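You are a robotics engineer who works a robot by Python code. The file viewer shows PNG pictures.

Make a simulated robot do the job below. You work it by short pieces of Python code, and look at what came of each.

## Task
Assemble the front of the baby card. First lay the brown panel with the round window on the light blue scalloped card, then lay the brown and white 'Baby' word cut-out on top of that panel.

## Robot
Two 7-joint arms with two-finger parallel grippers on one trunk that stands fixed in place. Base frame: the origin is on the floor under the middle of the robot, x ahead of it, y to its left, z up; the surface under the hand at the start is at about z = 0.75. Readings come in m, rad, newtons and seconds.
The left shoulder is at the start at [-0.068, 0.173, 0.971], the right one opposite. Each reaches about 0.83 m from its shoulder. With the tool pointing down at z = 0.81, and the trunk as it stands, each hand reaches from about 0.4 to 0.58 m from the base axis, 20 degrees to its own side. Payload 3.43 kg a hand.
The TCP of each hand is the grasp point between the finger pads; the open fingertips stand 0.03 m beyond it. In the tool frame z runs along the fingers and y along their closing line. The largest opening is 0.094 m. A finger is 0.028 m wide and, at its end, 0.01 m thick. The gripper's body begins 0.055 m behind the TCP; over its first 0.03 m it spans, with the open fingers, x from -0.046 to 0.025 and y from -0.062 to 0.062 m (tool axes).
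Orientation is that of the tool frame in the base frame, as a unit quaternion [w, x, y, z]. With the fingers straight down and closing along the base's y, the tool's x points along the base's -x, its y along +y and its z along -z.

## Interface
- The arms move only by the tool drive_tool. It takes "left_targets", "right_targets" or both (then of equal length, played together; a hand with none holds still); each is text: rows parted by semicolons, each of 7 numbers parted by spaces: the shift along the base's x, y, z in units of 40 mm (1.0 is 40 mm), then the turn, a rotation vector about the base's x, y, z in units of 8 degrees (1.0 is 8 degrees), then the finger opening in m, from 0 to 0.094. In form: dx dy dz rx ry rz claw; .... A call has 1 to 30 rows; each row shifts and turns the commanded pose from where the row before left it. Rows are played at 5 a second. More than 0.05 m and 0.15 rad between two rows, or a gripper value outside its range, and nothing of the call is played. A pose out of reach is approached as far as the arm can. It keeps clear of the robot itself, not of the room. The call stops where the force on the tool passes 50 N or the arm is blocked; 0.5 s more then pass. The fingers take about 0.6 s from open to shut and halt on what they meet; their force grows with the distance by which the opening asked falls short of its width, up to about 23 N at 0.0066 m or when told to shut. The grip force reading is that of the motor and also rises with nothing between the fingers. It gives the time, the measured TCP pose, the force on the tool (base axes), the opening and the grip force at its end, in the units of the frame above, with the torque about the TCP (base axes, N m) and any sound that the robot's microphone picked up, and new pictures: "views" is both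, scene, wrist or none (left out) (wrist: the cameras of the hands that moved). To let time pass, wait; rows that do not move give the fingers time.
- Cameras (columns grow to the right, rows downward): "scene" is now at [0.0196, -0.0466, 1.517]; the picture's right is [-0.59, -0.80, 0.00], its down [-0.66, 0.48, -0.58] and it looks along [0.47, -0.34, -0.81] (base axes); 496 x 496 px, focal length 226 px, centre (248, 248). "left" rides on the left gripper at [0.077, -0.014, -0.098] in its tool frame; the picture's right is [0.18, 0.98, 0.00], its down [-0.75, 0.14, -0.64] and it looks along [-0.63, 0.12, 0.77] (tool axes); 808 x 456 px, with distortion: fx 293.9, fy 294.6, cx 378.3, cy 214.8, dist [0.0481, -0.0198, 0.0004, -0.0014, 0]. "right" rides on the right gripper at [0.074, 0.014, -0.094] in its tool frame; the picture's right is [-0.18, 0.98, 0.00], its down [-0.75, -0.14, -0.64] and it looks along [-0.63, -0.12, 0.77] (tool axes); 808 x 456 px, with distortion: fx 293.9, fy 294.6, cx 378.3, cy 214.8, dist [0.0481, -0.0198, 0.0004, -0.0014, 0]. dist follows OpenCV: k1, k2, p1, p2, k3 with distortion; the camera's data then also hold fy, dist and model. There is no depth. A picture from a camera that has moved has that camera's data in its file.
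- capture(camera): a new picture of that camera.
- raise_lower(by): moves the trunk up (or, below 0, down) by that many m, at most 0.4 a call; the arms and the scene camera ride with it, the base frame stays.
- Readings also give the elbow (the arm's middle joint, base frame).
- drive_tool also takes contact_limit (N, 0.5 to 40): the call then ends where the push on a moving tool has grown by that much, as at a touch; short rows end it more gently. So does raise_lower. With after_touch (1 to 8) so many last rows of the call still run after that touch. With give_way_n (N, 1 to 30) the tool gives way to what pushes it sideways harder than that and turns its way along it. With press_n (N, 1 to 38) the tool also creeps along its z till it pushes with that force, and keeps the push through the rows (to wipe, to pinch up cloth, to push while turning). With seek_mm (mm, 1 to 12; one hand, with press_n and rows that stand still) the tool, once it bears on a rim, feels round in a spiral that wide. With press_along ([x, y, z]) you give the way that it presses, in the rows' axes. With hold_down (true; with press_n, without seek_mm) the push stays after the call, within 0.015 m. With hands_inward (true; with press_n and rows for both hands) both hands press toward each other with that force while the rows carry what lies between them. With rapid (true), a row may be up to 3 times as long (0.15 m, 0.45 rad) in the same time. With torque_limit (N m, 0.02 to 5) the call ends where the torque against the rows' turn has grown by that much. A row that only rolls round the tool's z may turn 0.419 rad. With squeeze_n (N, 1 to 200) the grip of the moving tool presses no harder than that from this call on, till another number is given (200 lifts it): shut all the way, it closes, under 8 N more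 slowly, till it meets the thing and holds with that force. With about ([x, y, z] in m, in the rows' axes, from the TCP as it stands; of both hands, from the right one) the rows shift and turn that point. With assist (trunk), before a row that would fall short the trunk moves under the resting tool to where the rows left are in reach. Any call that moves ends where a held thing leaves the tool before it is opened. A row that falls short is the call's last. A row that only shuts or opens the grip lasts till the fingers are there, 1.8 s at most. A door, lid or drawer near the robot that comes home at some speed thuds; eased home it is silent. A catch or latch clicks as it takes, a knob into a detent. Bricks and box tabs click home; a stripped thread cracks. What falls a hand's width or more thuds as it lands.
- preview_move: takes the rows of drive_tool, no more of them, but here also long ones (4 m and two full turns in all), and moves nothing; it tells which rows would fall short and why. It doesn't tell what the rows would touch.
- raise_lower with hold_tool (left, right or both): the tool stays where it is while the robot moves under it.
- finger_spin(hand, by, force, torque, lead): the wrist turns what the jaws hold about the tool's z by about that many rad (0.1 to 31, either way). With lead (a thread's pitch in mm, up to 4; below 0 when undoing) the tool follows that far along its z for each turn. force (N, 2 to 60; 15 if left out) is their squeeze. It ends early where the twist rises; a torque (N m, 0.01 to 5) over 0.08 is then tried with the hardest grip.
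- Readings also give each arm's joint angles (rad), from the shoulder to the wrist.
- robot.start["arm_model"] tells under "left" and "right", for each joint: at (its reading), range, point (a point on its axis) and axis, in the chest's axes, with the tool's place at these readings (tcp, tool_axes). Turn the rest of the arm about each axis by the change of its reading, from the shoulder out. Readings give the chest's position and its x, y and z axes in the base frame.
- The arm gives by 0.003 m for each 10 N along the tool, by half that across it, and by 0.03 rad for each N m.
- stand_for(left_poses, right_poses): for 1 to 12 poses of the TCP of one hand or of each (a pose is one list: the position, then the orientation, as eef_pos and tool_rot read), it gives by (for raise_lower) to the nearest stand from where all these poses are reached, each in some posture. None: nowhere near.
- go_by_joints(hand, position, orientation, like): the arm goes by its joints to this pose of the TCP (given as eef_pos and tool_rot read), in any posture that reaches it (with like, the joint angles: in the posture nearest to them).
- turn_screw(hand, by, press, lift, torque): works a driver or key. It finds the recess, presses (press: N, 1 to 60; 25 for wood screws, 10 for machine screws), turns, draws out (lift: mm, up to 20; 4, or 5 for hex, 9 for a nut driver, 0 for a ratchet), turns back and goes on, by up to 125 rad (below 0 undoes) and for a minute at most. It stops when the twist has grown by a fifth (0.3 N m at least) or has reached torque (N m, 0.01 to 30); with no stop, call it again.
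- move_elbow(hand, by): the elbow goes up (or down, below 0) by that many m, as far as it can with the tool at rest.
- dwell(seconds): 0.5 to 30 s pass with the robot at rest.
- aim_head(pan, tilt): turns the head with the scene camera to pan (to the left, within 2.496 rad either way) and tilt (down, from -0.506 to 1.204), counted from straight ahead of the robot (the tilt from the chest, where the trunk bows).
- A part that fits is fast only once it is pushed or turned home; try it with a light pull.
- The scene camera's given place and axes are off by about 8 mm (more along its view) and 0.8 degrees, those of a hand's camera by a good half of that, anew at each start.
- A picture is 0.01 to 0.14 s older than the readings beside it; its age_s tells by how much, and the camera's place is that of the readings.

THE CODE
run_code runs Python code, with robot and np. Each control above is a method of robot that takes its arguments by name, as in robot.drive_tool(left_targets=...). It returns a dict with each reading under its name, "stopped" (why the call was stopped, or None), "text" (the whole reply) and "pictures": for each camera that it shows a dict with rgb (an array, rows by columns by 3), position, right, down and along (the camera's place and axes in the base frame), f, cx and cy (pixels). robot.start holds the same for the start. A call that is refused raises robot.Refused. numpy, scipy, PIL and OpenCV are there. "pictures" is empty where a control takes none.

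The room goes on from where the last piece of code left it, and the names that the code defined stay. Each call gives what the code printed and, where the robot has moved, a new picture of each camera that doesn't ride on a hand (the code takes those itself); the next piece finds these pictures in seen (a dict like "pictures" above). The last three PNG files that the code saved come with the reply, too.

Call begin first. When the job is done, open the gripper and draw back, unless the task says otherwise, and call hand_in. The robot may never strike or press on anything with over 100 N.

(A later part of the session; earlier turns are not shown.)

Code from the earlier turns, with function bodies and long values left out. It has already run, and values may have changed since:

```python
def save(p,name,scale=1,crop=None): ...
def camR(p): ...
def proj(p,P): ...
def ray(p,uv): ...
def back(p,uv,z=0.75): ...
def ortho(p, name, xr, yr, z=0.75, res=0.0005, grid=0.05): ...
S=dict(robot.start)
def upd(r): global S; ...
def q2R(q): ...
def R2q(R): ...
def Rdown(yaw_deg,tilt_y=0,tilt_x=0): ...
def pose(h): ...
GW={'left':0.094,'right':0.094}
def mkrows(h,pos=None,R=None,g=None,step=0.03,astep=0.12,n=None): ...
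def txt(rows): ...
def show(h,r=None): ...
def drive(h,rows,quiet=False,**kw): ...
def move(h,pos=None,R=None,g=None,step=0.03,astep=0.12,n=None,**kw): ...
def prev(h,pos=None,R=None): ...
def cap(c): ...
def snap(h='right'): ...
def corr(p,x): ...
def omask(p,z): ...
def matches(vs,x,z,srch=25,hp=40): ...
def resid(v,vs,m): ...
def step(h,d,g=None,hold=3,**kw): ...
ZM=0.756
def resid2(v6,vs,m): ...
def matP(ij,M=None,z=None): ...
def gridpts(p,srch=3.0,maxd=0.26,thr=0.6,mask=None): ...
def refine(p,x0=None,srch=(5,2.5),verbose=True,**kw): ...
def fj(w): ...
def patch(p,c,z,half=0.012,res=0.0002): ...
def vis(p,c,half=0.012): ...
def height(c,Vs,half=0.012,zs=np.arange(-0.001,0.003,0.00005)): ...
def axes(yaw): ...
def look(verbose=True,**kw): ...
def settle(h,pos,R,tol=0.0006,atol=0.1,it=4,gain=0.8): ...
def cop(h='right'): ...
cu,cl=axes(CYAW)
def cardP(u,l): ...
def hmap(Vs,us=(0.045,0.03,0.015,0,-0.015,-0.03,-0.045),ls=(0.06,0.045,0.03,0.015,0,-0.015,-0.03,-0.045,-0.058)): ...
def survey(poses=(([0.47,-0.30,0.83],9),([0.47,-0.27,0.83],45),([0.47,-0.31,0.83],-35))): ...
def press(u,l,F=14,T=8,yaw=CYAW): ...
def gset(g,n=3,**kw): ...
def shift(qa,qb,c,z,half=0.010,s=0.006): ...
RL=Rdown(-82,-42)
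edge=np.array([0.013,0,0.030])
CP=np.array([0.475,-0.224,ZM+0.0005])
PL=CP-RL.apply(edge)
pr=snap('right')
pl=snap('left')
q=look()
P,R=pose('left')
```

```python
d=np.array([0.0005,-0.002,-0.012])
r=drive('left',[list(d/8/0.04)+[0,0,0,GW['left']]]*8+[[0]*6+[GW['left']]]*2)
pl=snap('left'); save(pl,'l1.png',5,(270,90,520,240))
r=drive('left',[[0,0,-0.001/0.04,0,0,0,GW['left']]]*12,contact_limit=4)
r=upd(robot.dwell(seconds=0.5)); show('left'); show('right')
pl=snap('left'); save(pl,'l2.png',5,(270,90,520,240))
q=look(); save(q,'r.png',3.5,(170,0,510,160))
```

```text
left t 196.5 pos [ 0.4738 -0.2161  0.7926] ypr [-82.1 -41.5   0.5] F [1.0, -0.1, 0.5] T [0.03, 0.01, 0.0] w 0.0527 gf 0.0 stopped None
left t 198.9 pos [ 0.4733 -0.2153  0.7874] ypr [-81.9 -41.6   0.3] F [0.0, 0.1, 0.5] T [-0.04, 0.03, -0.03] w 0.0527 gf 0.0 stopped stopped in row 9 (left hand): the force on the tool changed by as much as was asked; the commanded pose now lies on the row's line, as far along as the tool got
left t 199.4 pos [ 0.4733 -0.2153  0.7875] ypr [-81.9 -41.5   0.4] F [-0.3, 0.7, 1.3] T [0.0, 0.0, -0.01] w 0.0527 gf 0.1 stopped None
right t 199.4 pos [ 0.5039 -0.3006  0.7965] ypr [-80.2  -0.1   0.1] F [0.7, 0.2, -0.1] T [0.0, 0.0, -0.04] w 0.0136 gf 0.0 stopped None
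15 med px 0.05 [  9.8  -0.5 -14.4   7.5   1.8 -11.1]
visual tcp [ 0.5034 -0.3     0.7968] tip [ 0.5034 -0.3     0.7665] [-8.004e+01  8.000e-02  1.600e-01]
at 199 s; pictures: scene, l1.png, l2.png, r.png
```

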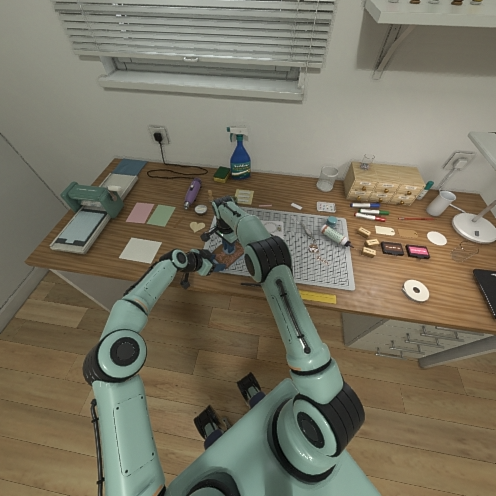

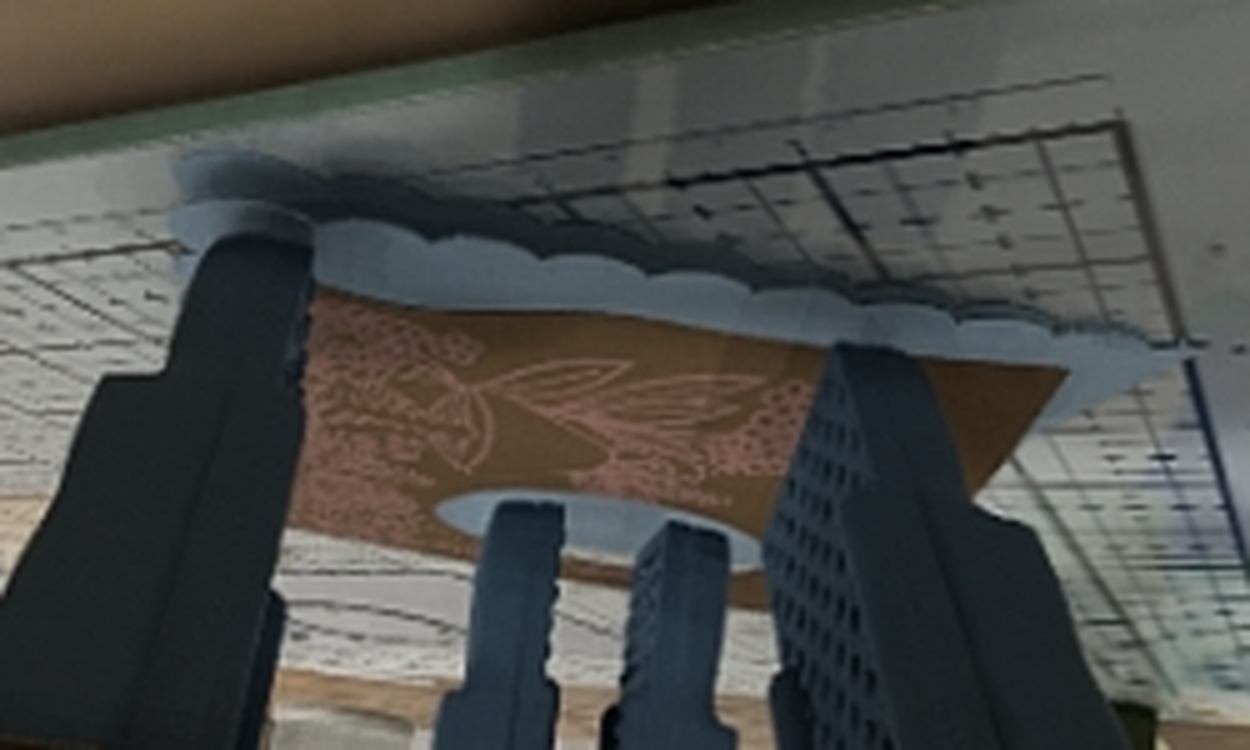

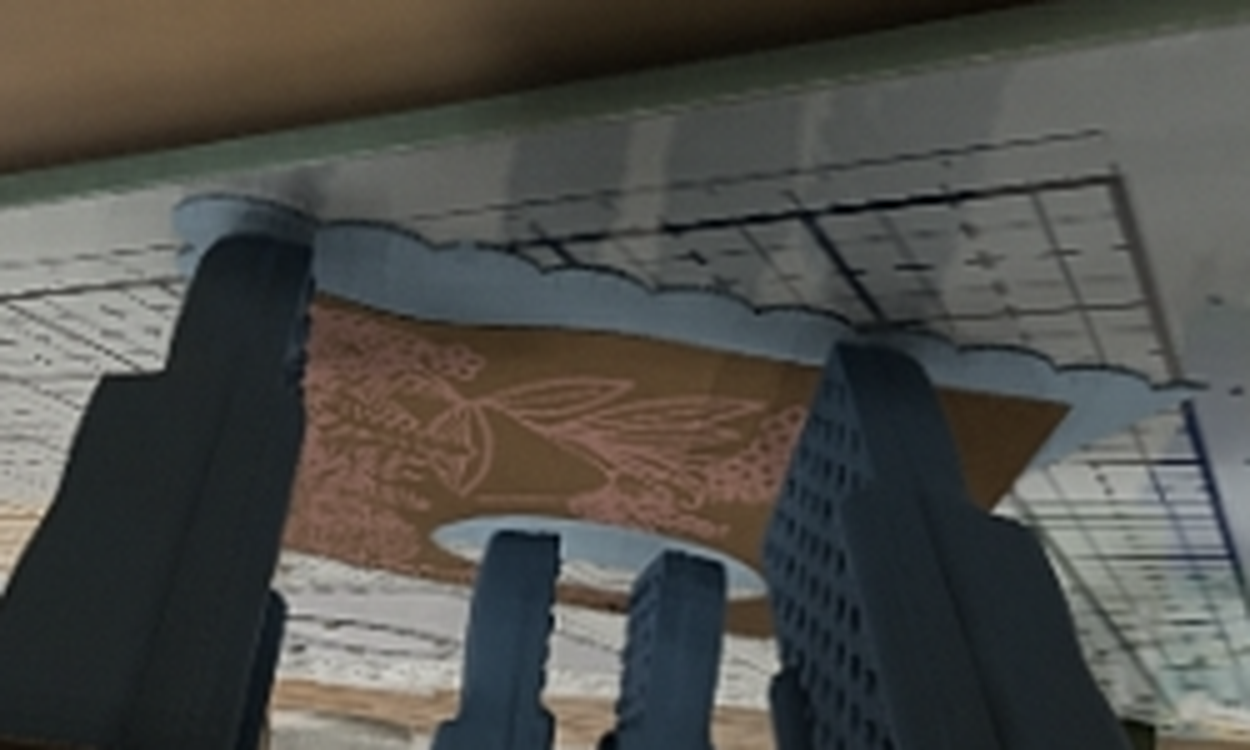

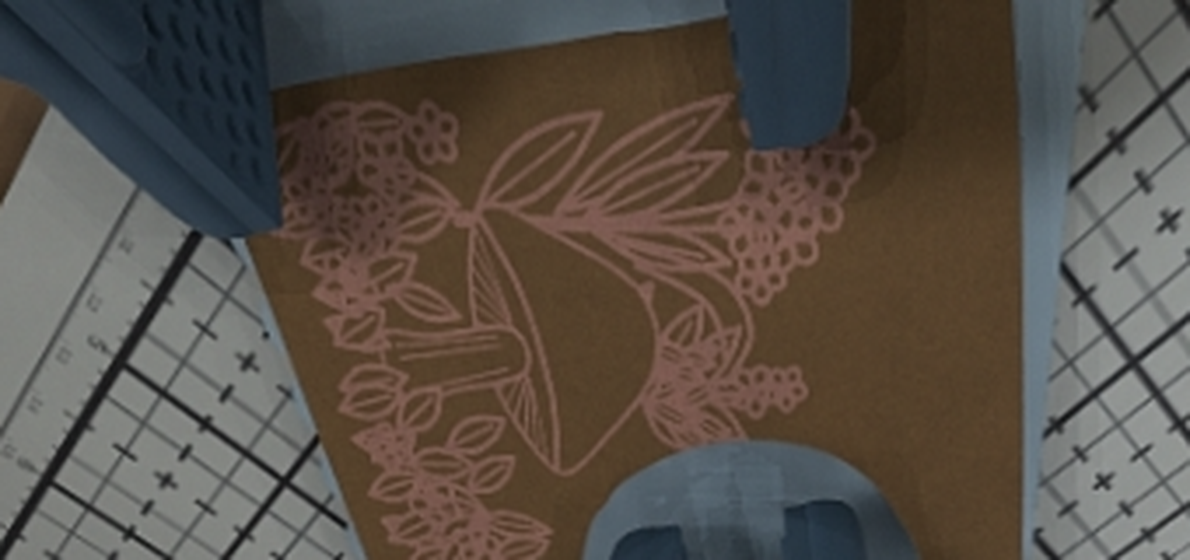

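```python
for i in range(5):
    step('left',[0,0,-0.0007],hold=2)
    if S['left_contact_force'][2]>4.5: break
q1=look(False); save(q1,'r1.png',3.5,(170,0,510,160))
d=-cu*0.006
r=drive('right',[list(d/6/0.04)+[0,0,0,GW['right']]]*6+[[0]*6+[GW['right']]]*2)
show('left')
pl=snap('left'); save(pl,'l2.png',5,(270,90,520,240))
q=look(); save(q,'r.png',3.5,(170,0,510,160))
```

```text
left t 200.1 pos [ 0.4733 -0.2153  0.7873] ypr [-81.8 -41.8   0.4] F [0.8, -0.6, 1.8] T [-0.01, 0.02, 0.0] w 0.0523 gf 0.1 stopped None
left t 200.8 pos [ 0.4733 -0.2153  0.7871] ypr [-81.9 -41.9   0.4] F [0.1, 0.7, 4.5] T [-0.07, 0.06, 0.02] w 0.0523 gf 0.0 stopped None
left t 201.5 pos [ 0.4733 -0.2153  0.7871] ypr [-81.9 -41.9   0.4] F [-0.3, -0.5, 4.2] T [-0.1, 0.08, 0.0] w 0.0523 gf 0.2 stopped None
left t 202.2 pos [ 0.4733 -0.2153  0.787 ] ypr [-81.9 -41.9   0.4] F [-0.4, -0.2, 5.3] T [-0.06, 0.11, -0.01] w 0.0523 gf 0.1 stopped None
right t 203.9 pos [ 0.4982 -0.3023  0.797 ] ypr [-80.3  -0.3   0.1] F [1.3, -0.3, 0.3] T [0.02, -0.06, -0.04] w 0.0139 gf 0.1 stopped None
left t 203.9 pos [ 0.4729 -0.2155  0.787 ] ypr [-82.1 -41.8   0.2] F [-0.7, 0.5, 5.5] T [-0.04, 0.04, -0.08] w 0.0523 gf 0.0 stopped None
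11 med px 0.02 [  9.   -0.1 -14.3   7.9   2.6 -10.7]
visual tcp [ 0.4982 -0.3024  0.7971] tip [ 0.4983 -0.3024  0.7668] [-80.15  -0.13   0.2 ]
at 204 s; pictures: scene, r1.png, l2.png, r.png
```

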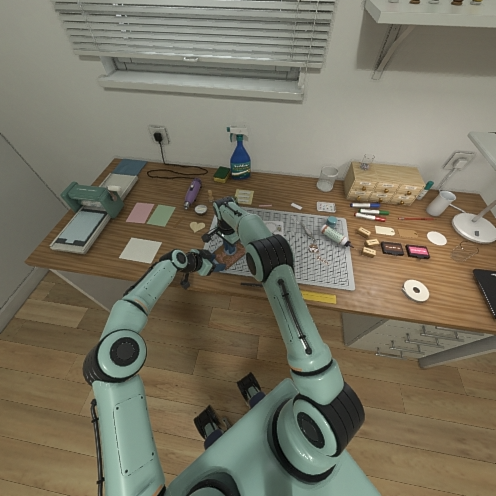

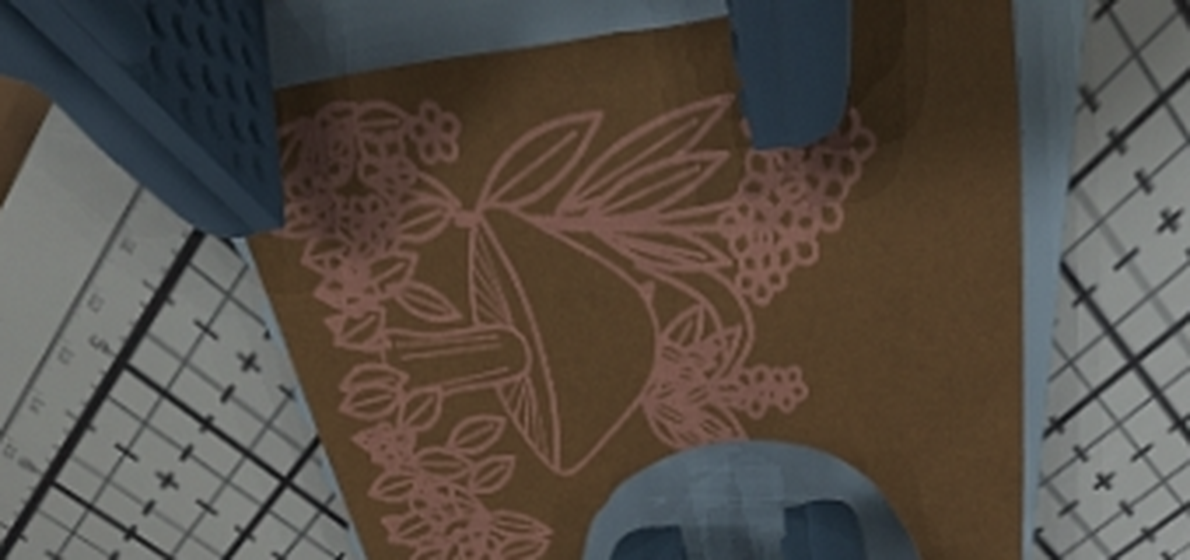

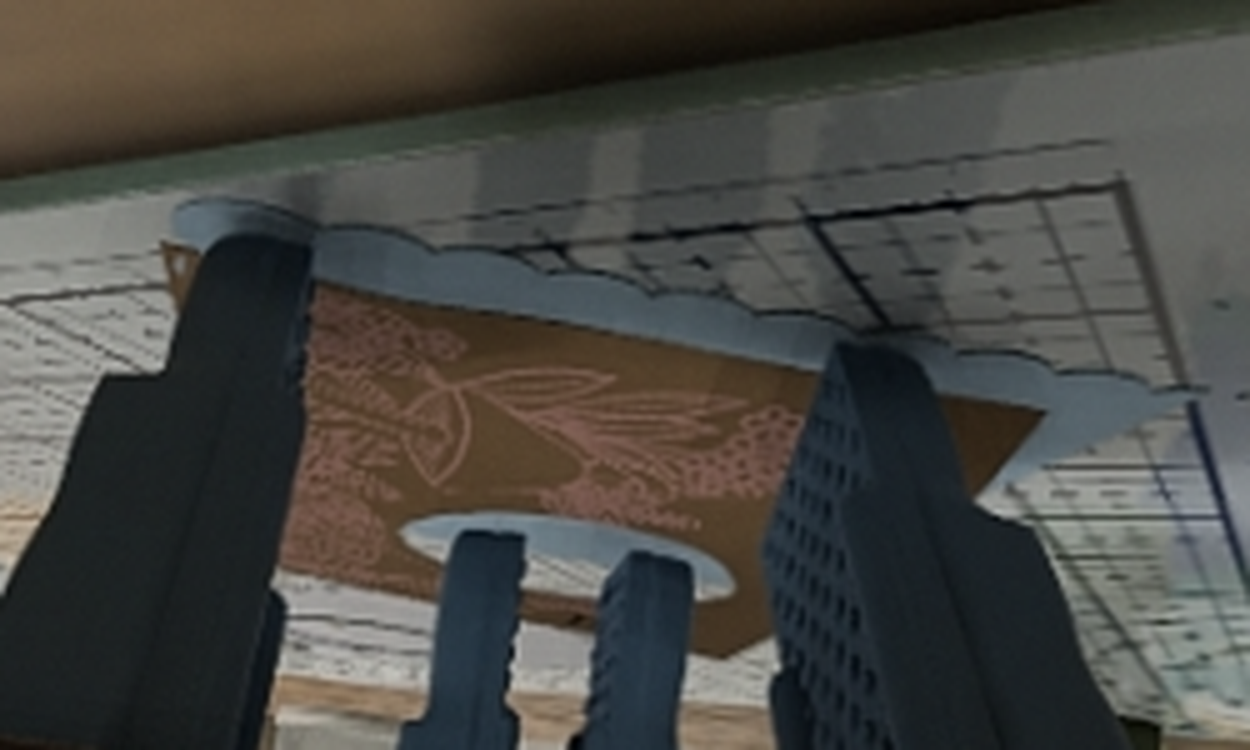

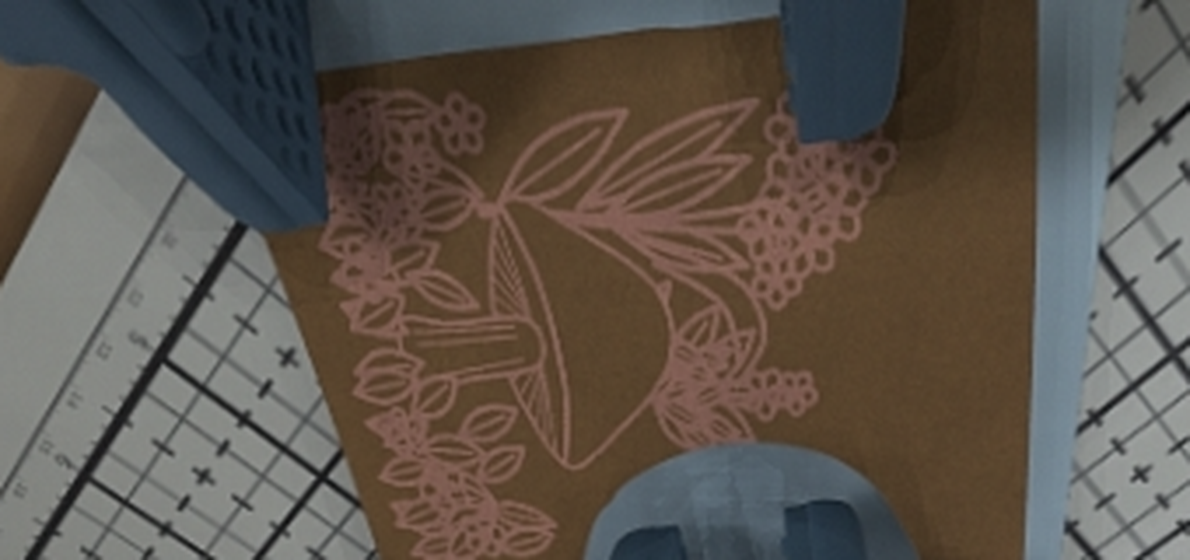

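```python
r=drive('right',[[0,0,0.001/0.04,0,0,0,GW['right']]]*6+[[0]*6+[GW['right']]]*2)
show('left')
pl=snap('left'); save(pl,'l2.png',5,(270,90,520,240)); save(pl,'l3.png',14,(285,115,375,175))
q=look(); save(q,'r.png',2.5,(130,0,600,270))
```

```text
right t 205.6 pos [ 0.497  -0.3023  0.8031] ypr [-80.   -0.2   0.1] F [0.7, 0.8, 0.1] T [0.02, -0.04, -0.03] w 0.014 gf 0.0 stopped None
left t 205.6 pos [ 0.4734 -0.2153  0.787 ] ypr [-82.1 -41.8   0.2] F [-2.3, 0.6, 6.1] T [-0.08, 0.08, -0.05] w 0.0523 gf 0.1 stopped None
11 med px 0.05 [  8.8  -0.3 -13.8   7.5   3.1  -9.7]
visual tcp [ 0.4967 -0.3026  0.8026] tip [ 0.4968 -0.3025  0.7723] [-7.996e+01  6.000e-02  2.400e-01]
at 206 s; pictures: scene, l2.png, l3.png, r.png
```

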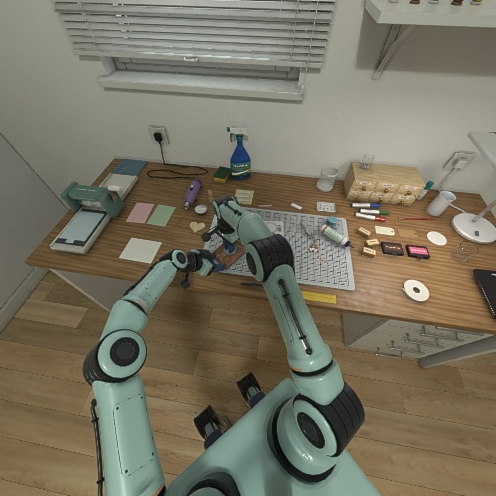

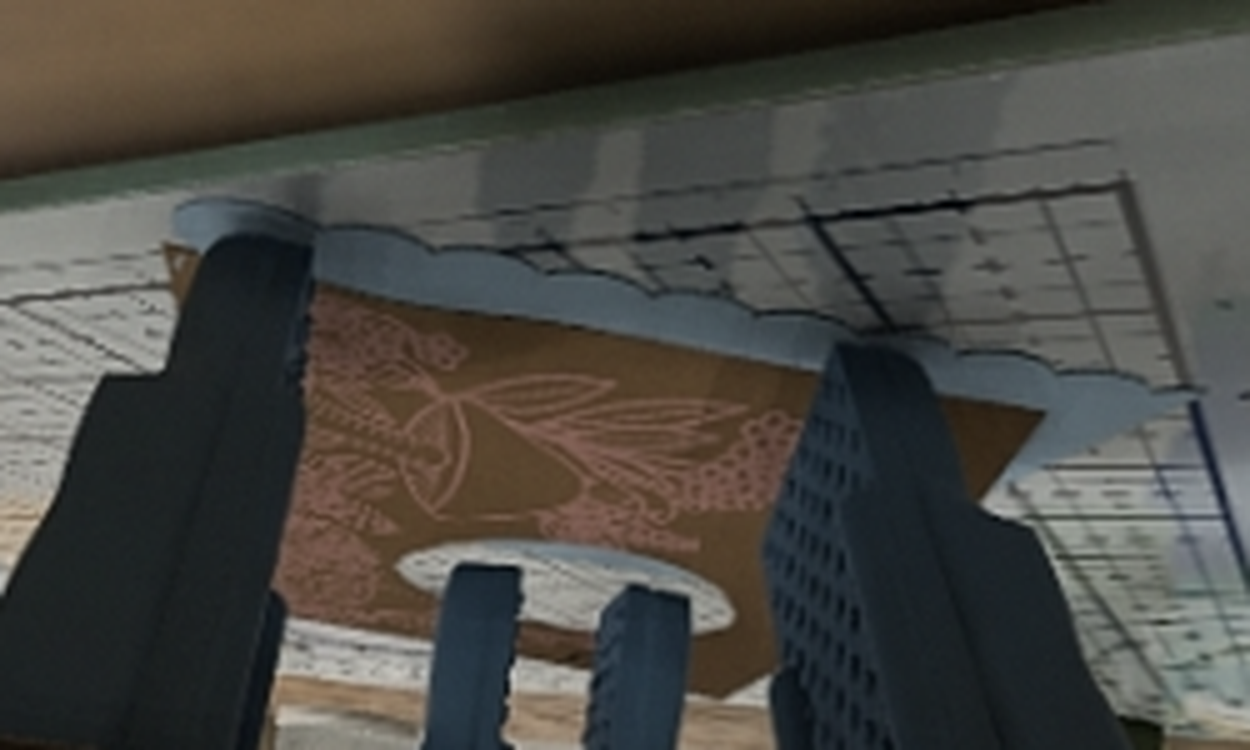

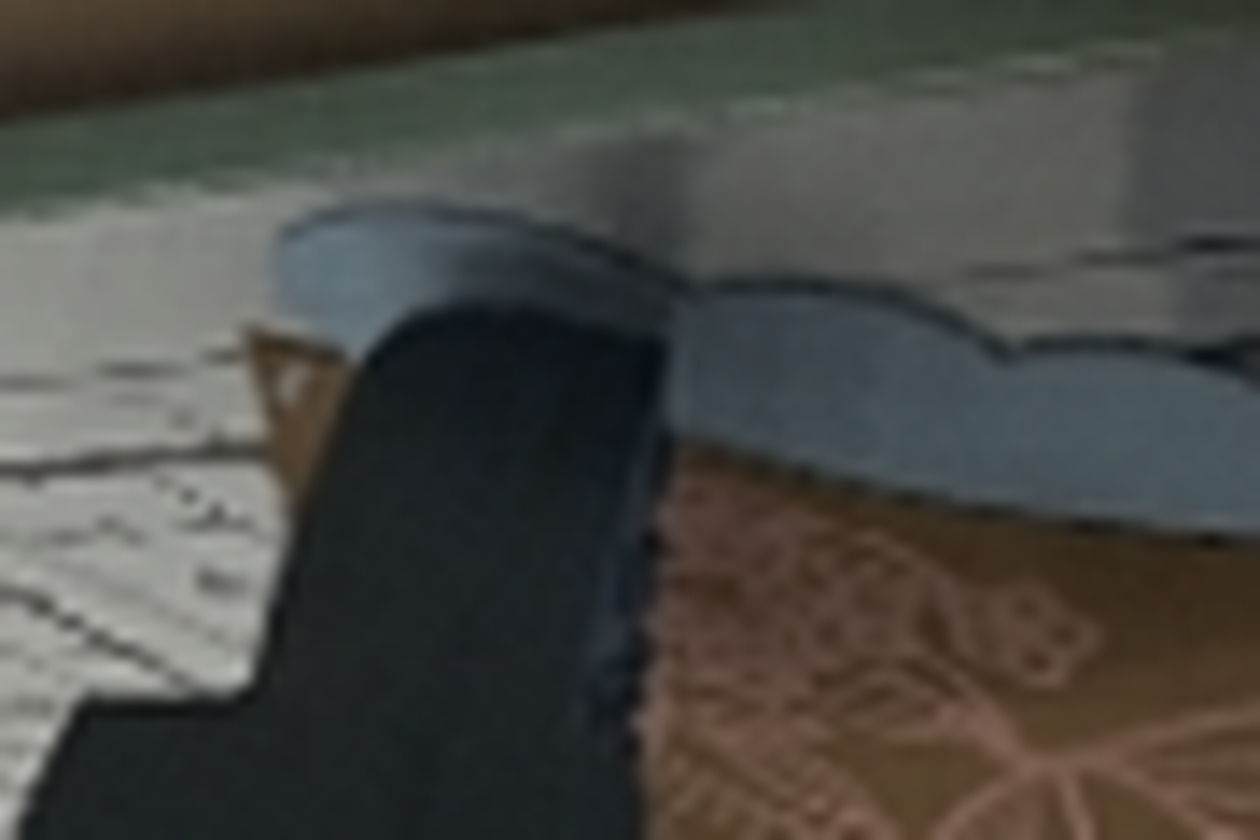

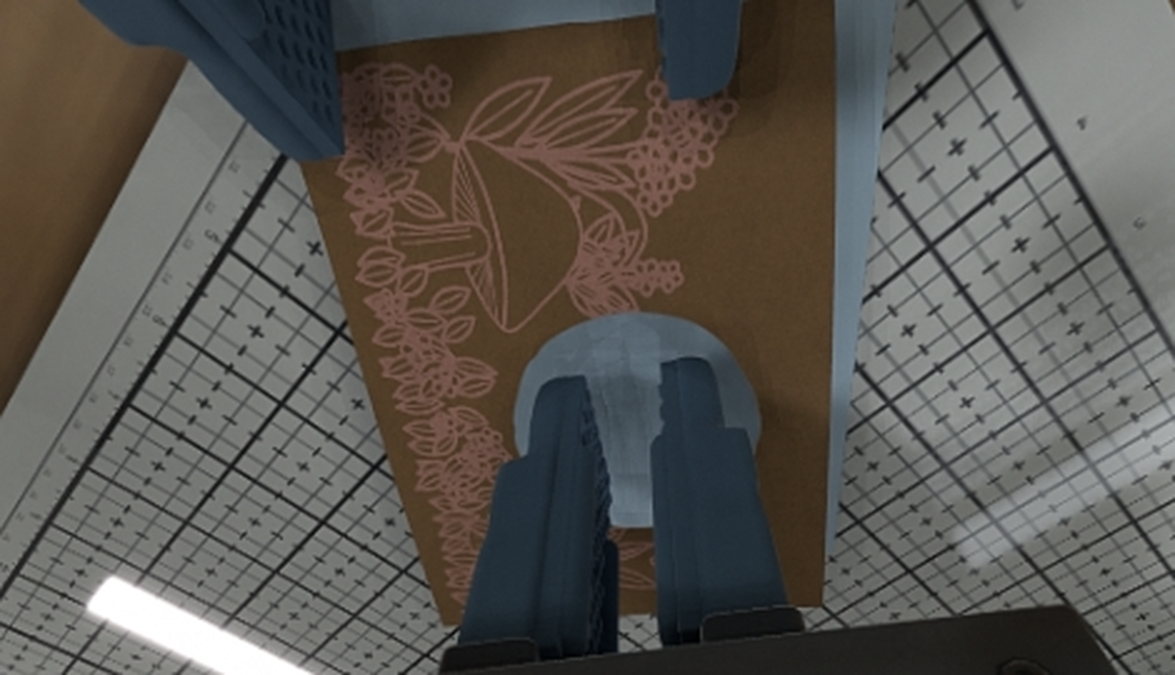

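```python
r=drive('right',[[0,0,-0.001/0.04,0,0,0,GW['right']]]*5+[[0]*6+[GW['right']]]*1)
P,R=pose('left'); far=R.apply([0.013,0.031,0.030]); print(far)
ax=np.array([-0.14,0.99,0])
r=drive('left',[[0,0,0,*(ax*0.5/8),GW['left']]]*3+[[0]*6+[GW['left']]]*2,about=list(map(float,far)))
d=cu*0.012-cl*0.002
r=drive('right',[list(d/8/0.04)+[0,0,0,GW['right']]]*8+[[0]*6+[GW['right']]]*2)
show('left')
pl=snap('left'); save(pl,'l2.png',5,(270,90,520,240))
q=look(); save(q,'r.png',2.5,(130,0,600,270))
```

```text
right t 207.1 pos [ 0.4989 -0.3021  0.7985] ypr [-80.   -0.2   0.1] F [1.5, -0.2, 0.4] T [-0.01, -0.04, -0.05] w 0.0139 gf 0.1 stopped None
[ 0.03221207 -0.00585009 -0.03095414]
left t 208.2 pos [ 0.4732 -0.2156  0.788 ] ypr [-81.1 -42.1  -1.1] F [-0.5, -0.4, 3.2] T [-0.02, -0.1, -0.02] w 0.0524 gf 0.1 stopped None
right t 210.4 pos [ 0.5105 -0.3022  0.7975] ypr [-79.9  -0.2  -0.1] F [-1.0, -0.4, -0.6] T [0.02, 0.01, 0.07] w 0.0138 gf 0.1 stopped None
left t 210.4 pos [ 0.4747 -0.215   0.7881] ypr [-81.1 -42.   -0.8] F [1.3, -0.7, 4.5] T [-0.04, -0.1, -0.02] w 0.0527 gf 0.6 stopped None
14 med px 0.04 [  9.6   0.1 -13.4   7.3   3.7  -9.5]
visual tcp [ 0.5104 -0.3016  0.7966] tip [ 0.5104 -0.3015  0.7663] [-7.981e+01  4.000e-02 -0.000e+00]
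at 210 s; pictures: scene, l2.png, r.png
```

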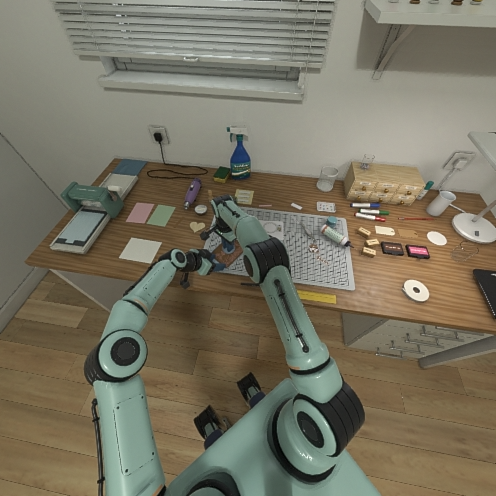

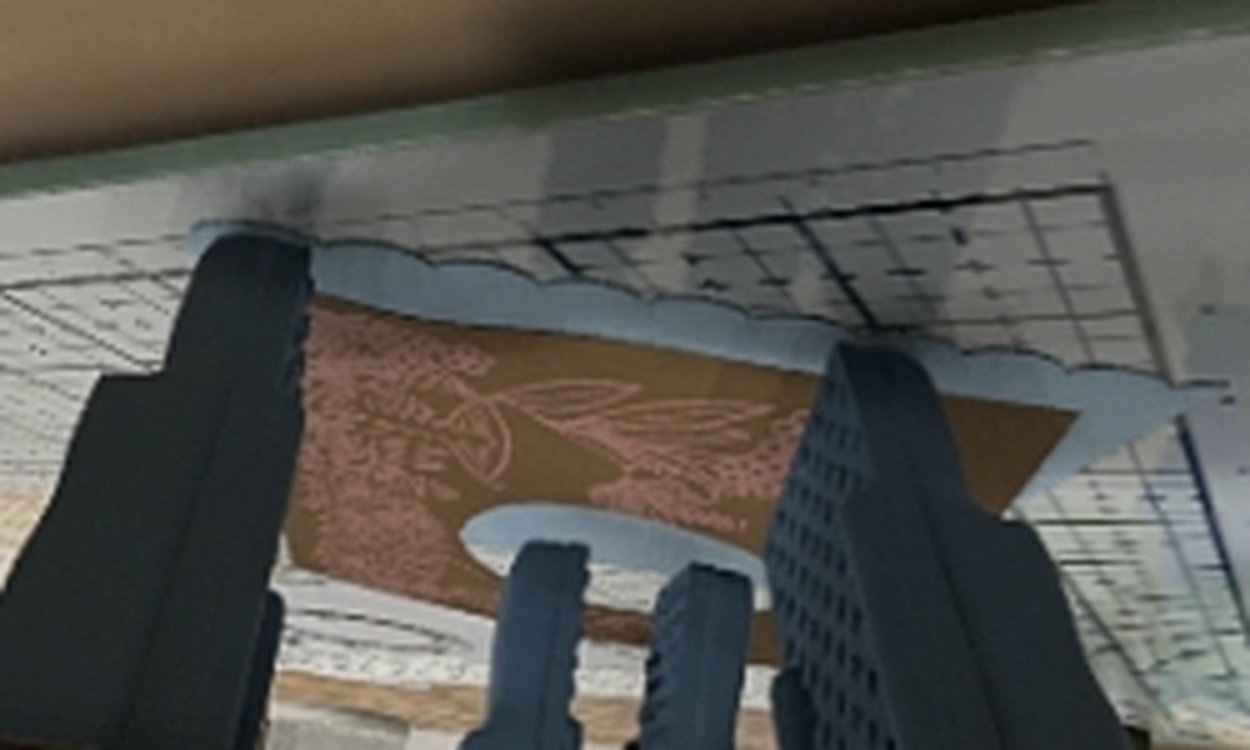

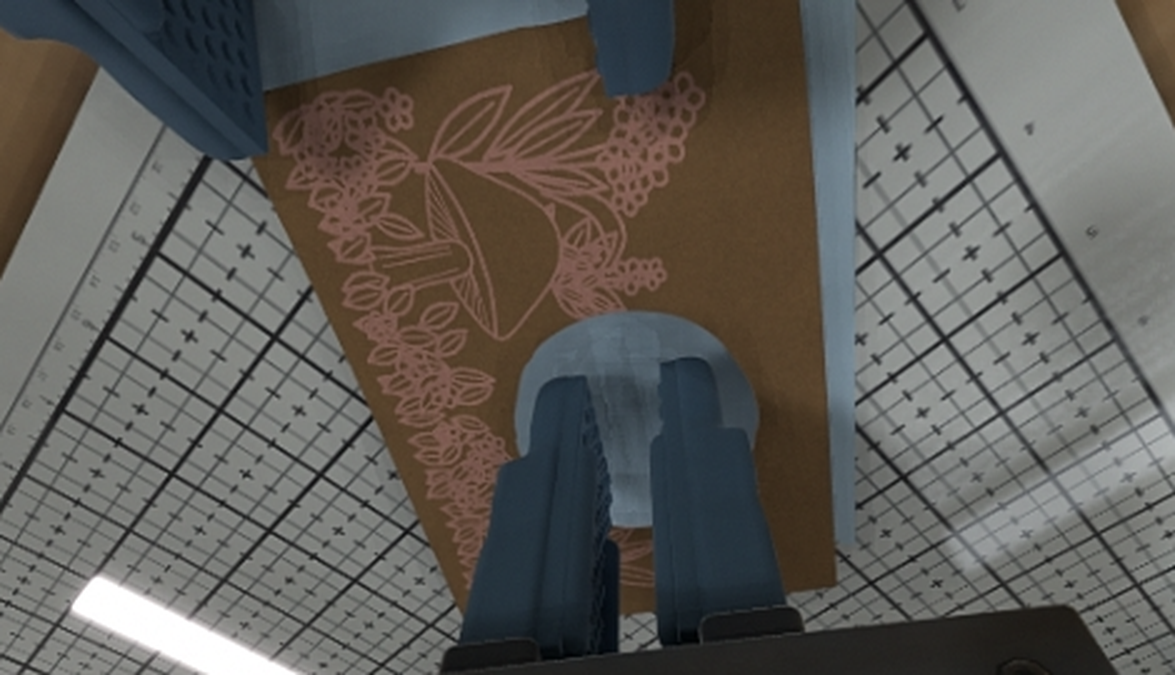

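```python
r=drive('left',[[0,0.0003/0.04,0.001/0.04,0,0,0,GW['left']]]*6+[[0,0.002/0.04,0.002/0.04,0,0,0,GW['left']]]*4)
P,R=pose('left')
move('left',P+np.array([-0.022,0.005,0.0]),RL,g=0.094,step=0.01); step('left',[0,0,0],hold=2,quiet=True)
pl=snap('left'); save(pl,'l2.png',5,(270,90,520,240))
q=look(); save(q,'r.png',2.5,(130,0,600,270)); save(q,'r2.png',10,(190,0,310,100))
```

```text
left t 212.7 pos [ 0.4741 -0.2057  0.7985] ypr [-80.8 -41.6  -1.4] F [0.5, 0.0, 0.2] T [-0.02, 0.01, -0.01] w 0.0525 gf 0.1 stopped None
left t 213.7 pos [ 0.4524 -0.2006  0.8003] ypr [-81.7 -41.9  -0. ] F [0.1, 0.2, 0.7] T [0.0, -0.02, -0.01] w 0.0937 gf 0.0 stopped None
15 med px 0.05 [  9.7  -0.2 -13.2   7.6   3.4  -9.4]
visual tcp [ 0.5103 -0.3015  0.7966] tip [ 0.5102 -0.3015  0.7663] [-79.98   0.11  -0.09]
at 214 s; pictures: scene, l2.png, r.png, r2.png
```

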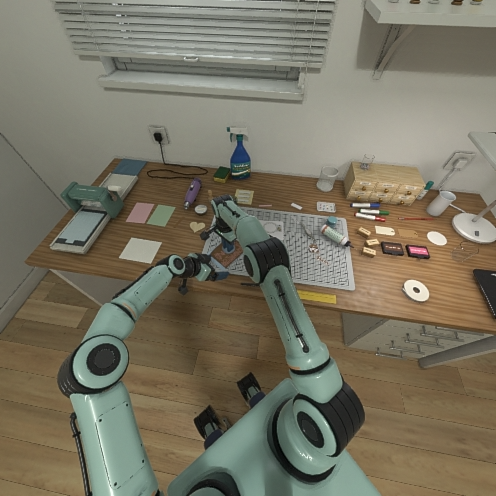

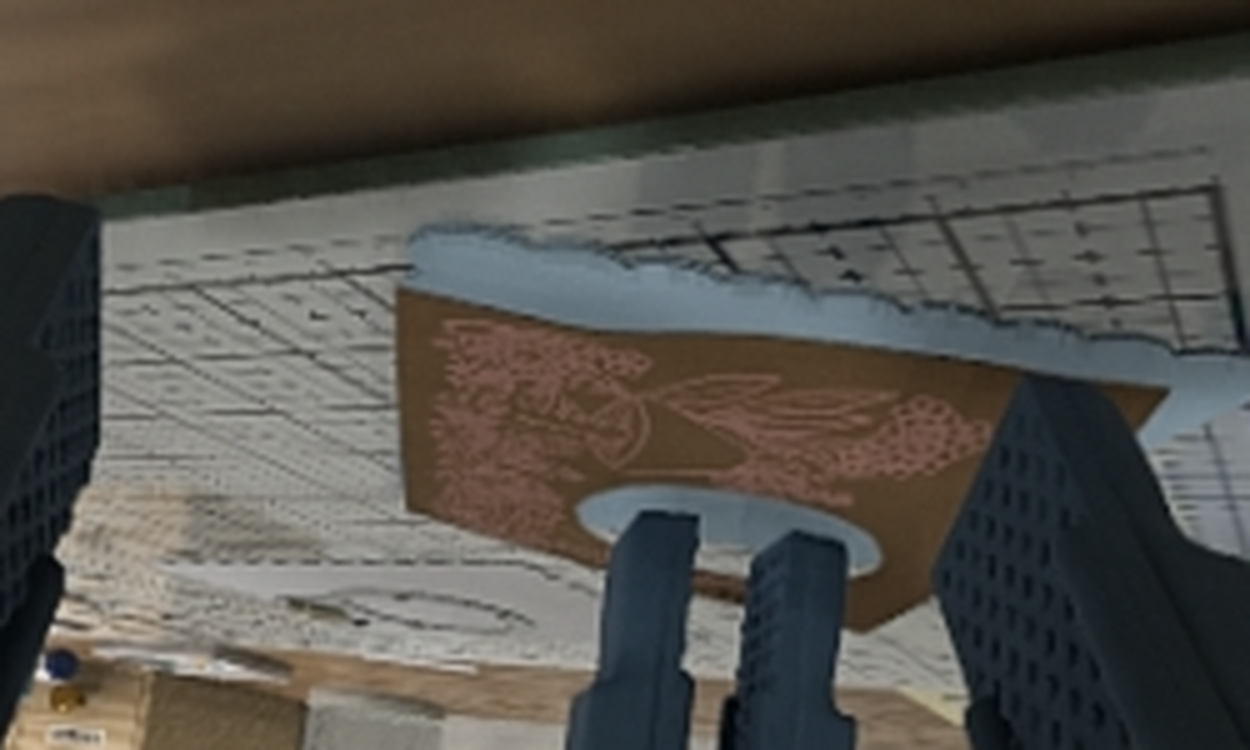

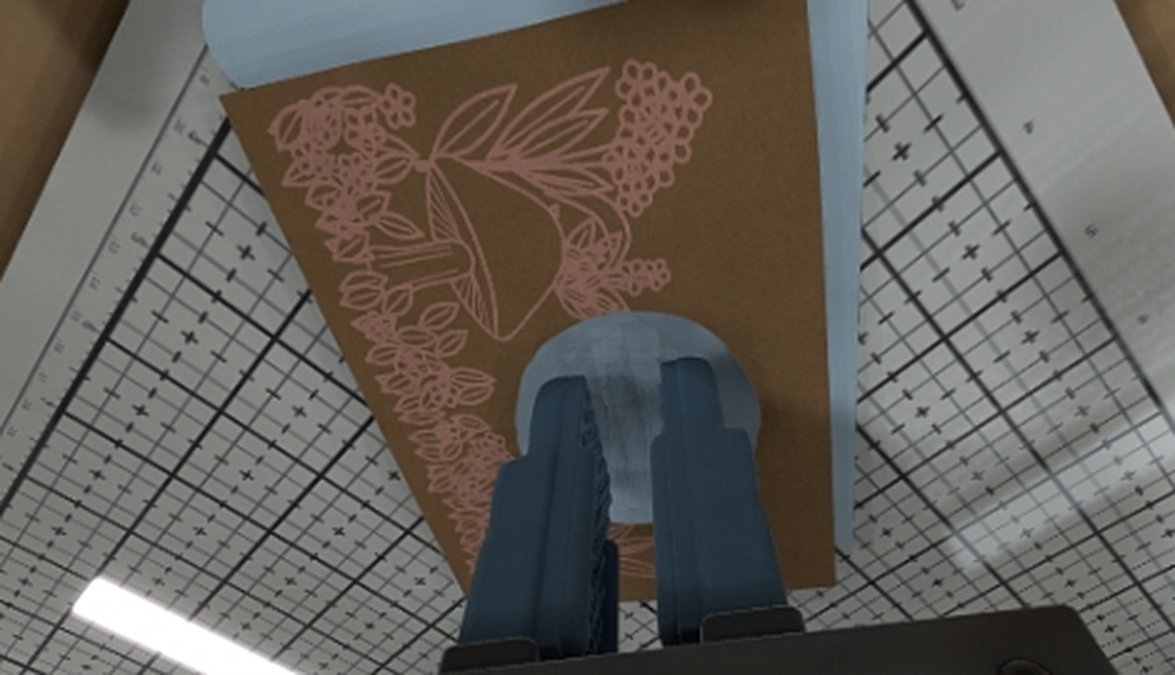

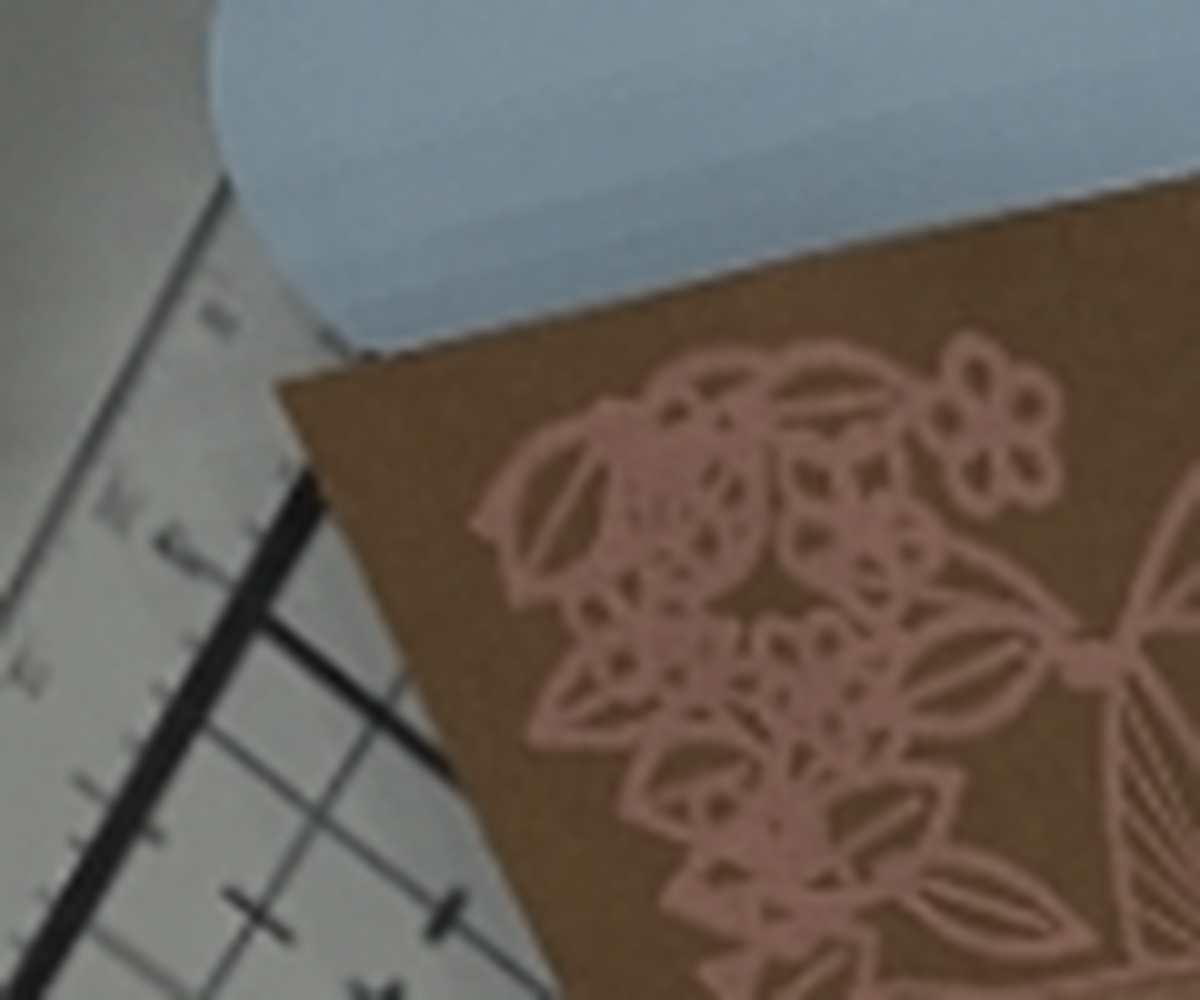

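```python
r=drive('right',[[0,0,0.002/0.04,0,0,0,GW['right']]]*6+[[0]*6+[GW['right']]]*2)
pl=snap('left'); save(pl,'l2.png',5,(270,90,520,240))
q=look(); save(q,'r.png',2.5,(130,0,600,270))
```

```text
right t 216.0 pos [ 0.51   -0.3026  0.8096] ypr [-80.   -0.1  -0.2] F [-0.6, 0.2, 0.5] T [0.0, 0.0, 0.03] w 0.0143 gf 0.1 stopped None
15 med px 0.07 [  9.9  -0.2 -13.8   7.4   4.  -10.4]
visual tcp [ 0.5097 -0.3017  0.8091] tip [ 0.5097 -0.3016  0.7788] [-79.92   0.15  -0.08]
at 216 s; pictures: scene, l2.png, r.png
```

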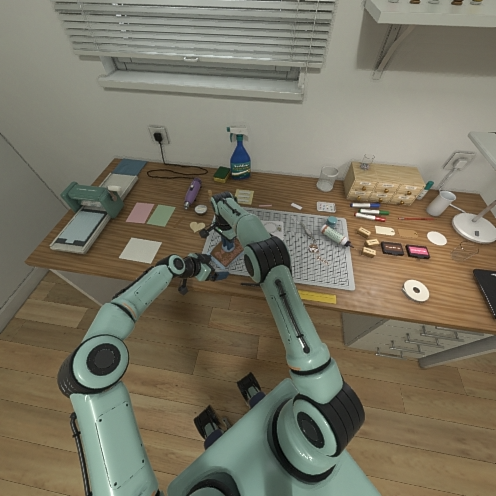

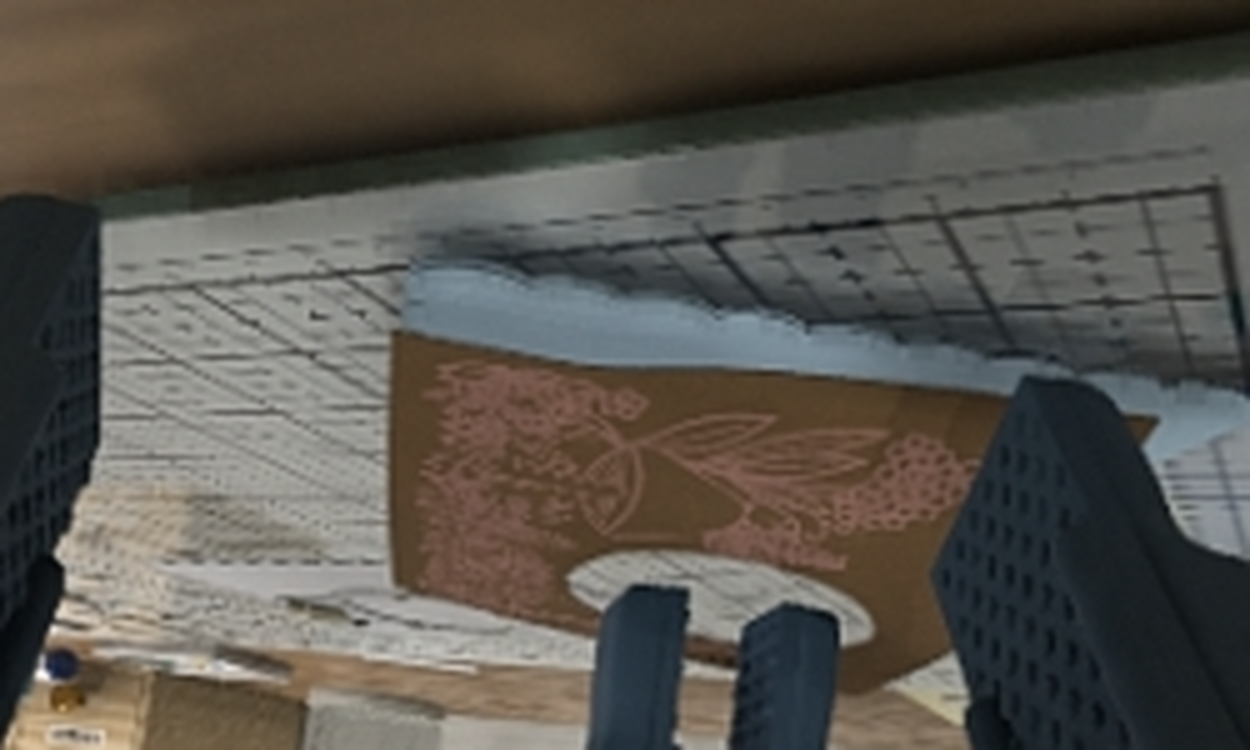

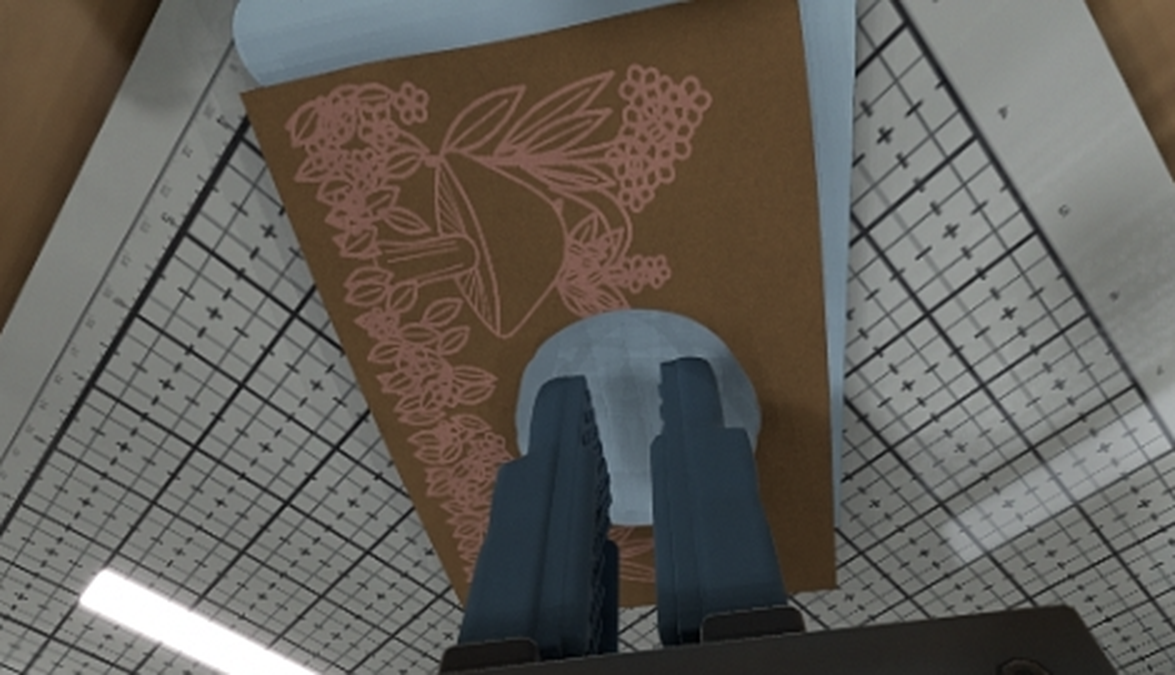

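```python
r=drive('right',[[0,0,-0.002/0.04,0,0,0,GW['right']]]*7+[[0]*6+[GW['right']]]*2)
q=look()
ortho(q,'o.png',(0.41,0.58),(-0.39,-0.20),z=ZM+0.001,res=0.0002,grid=0.01)
pl=snap('left'); save(pl,'l2.png',5,(270,90,560,240))
```

```text
right t 217.9 pos [ 0.5096 -0.3027  0.7953] ypr [-80.   -0.1  -0.2] F [0.7, -0.5, 0.5] T [0.01, 0.01, 0.01] w 0.0143 gf 0.0 stopped None
15 med px 0.06 [  9.1   0.1 -14.6   7.4   3.5  -9.3]
visual tcp [ 0.5096 -0.3025  0.7956] tip [ 0.5096 -0.3025  0.7653] [-79.98   0.11  -0.08]
at 218 s; pictures: scene, o.png, l2.png
```

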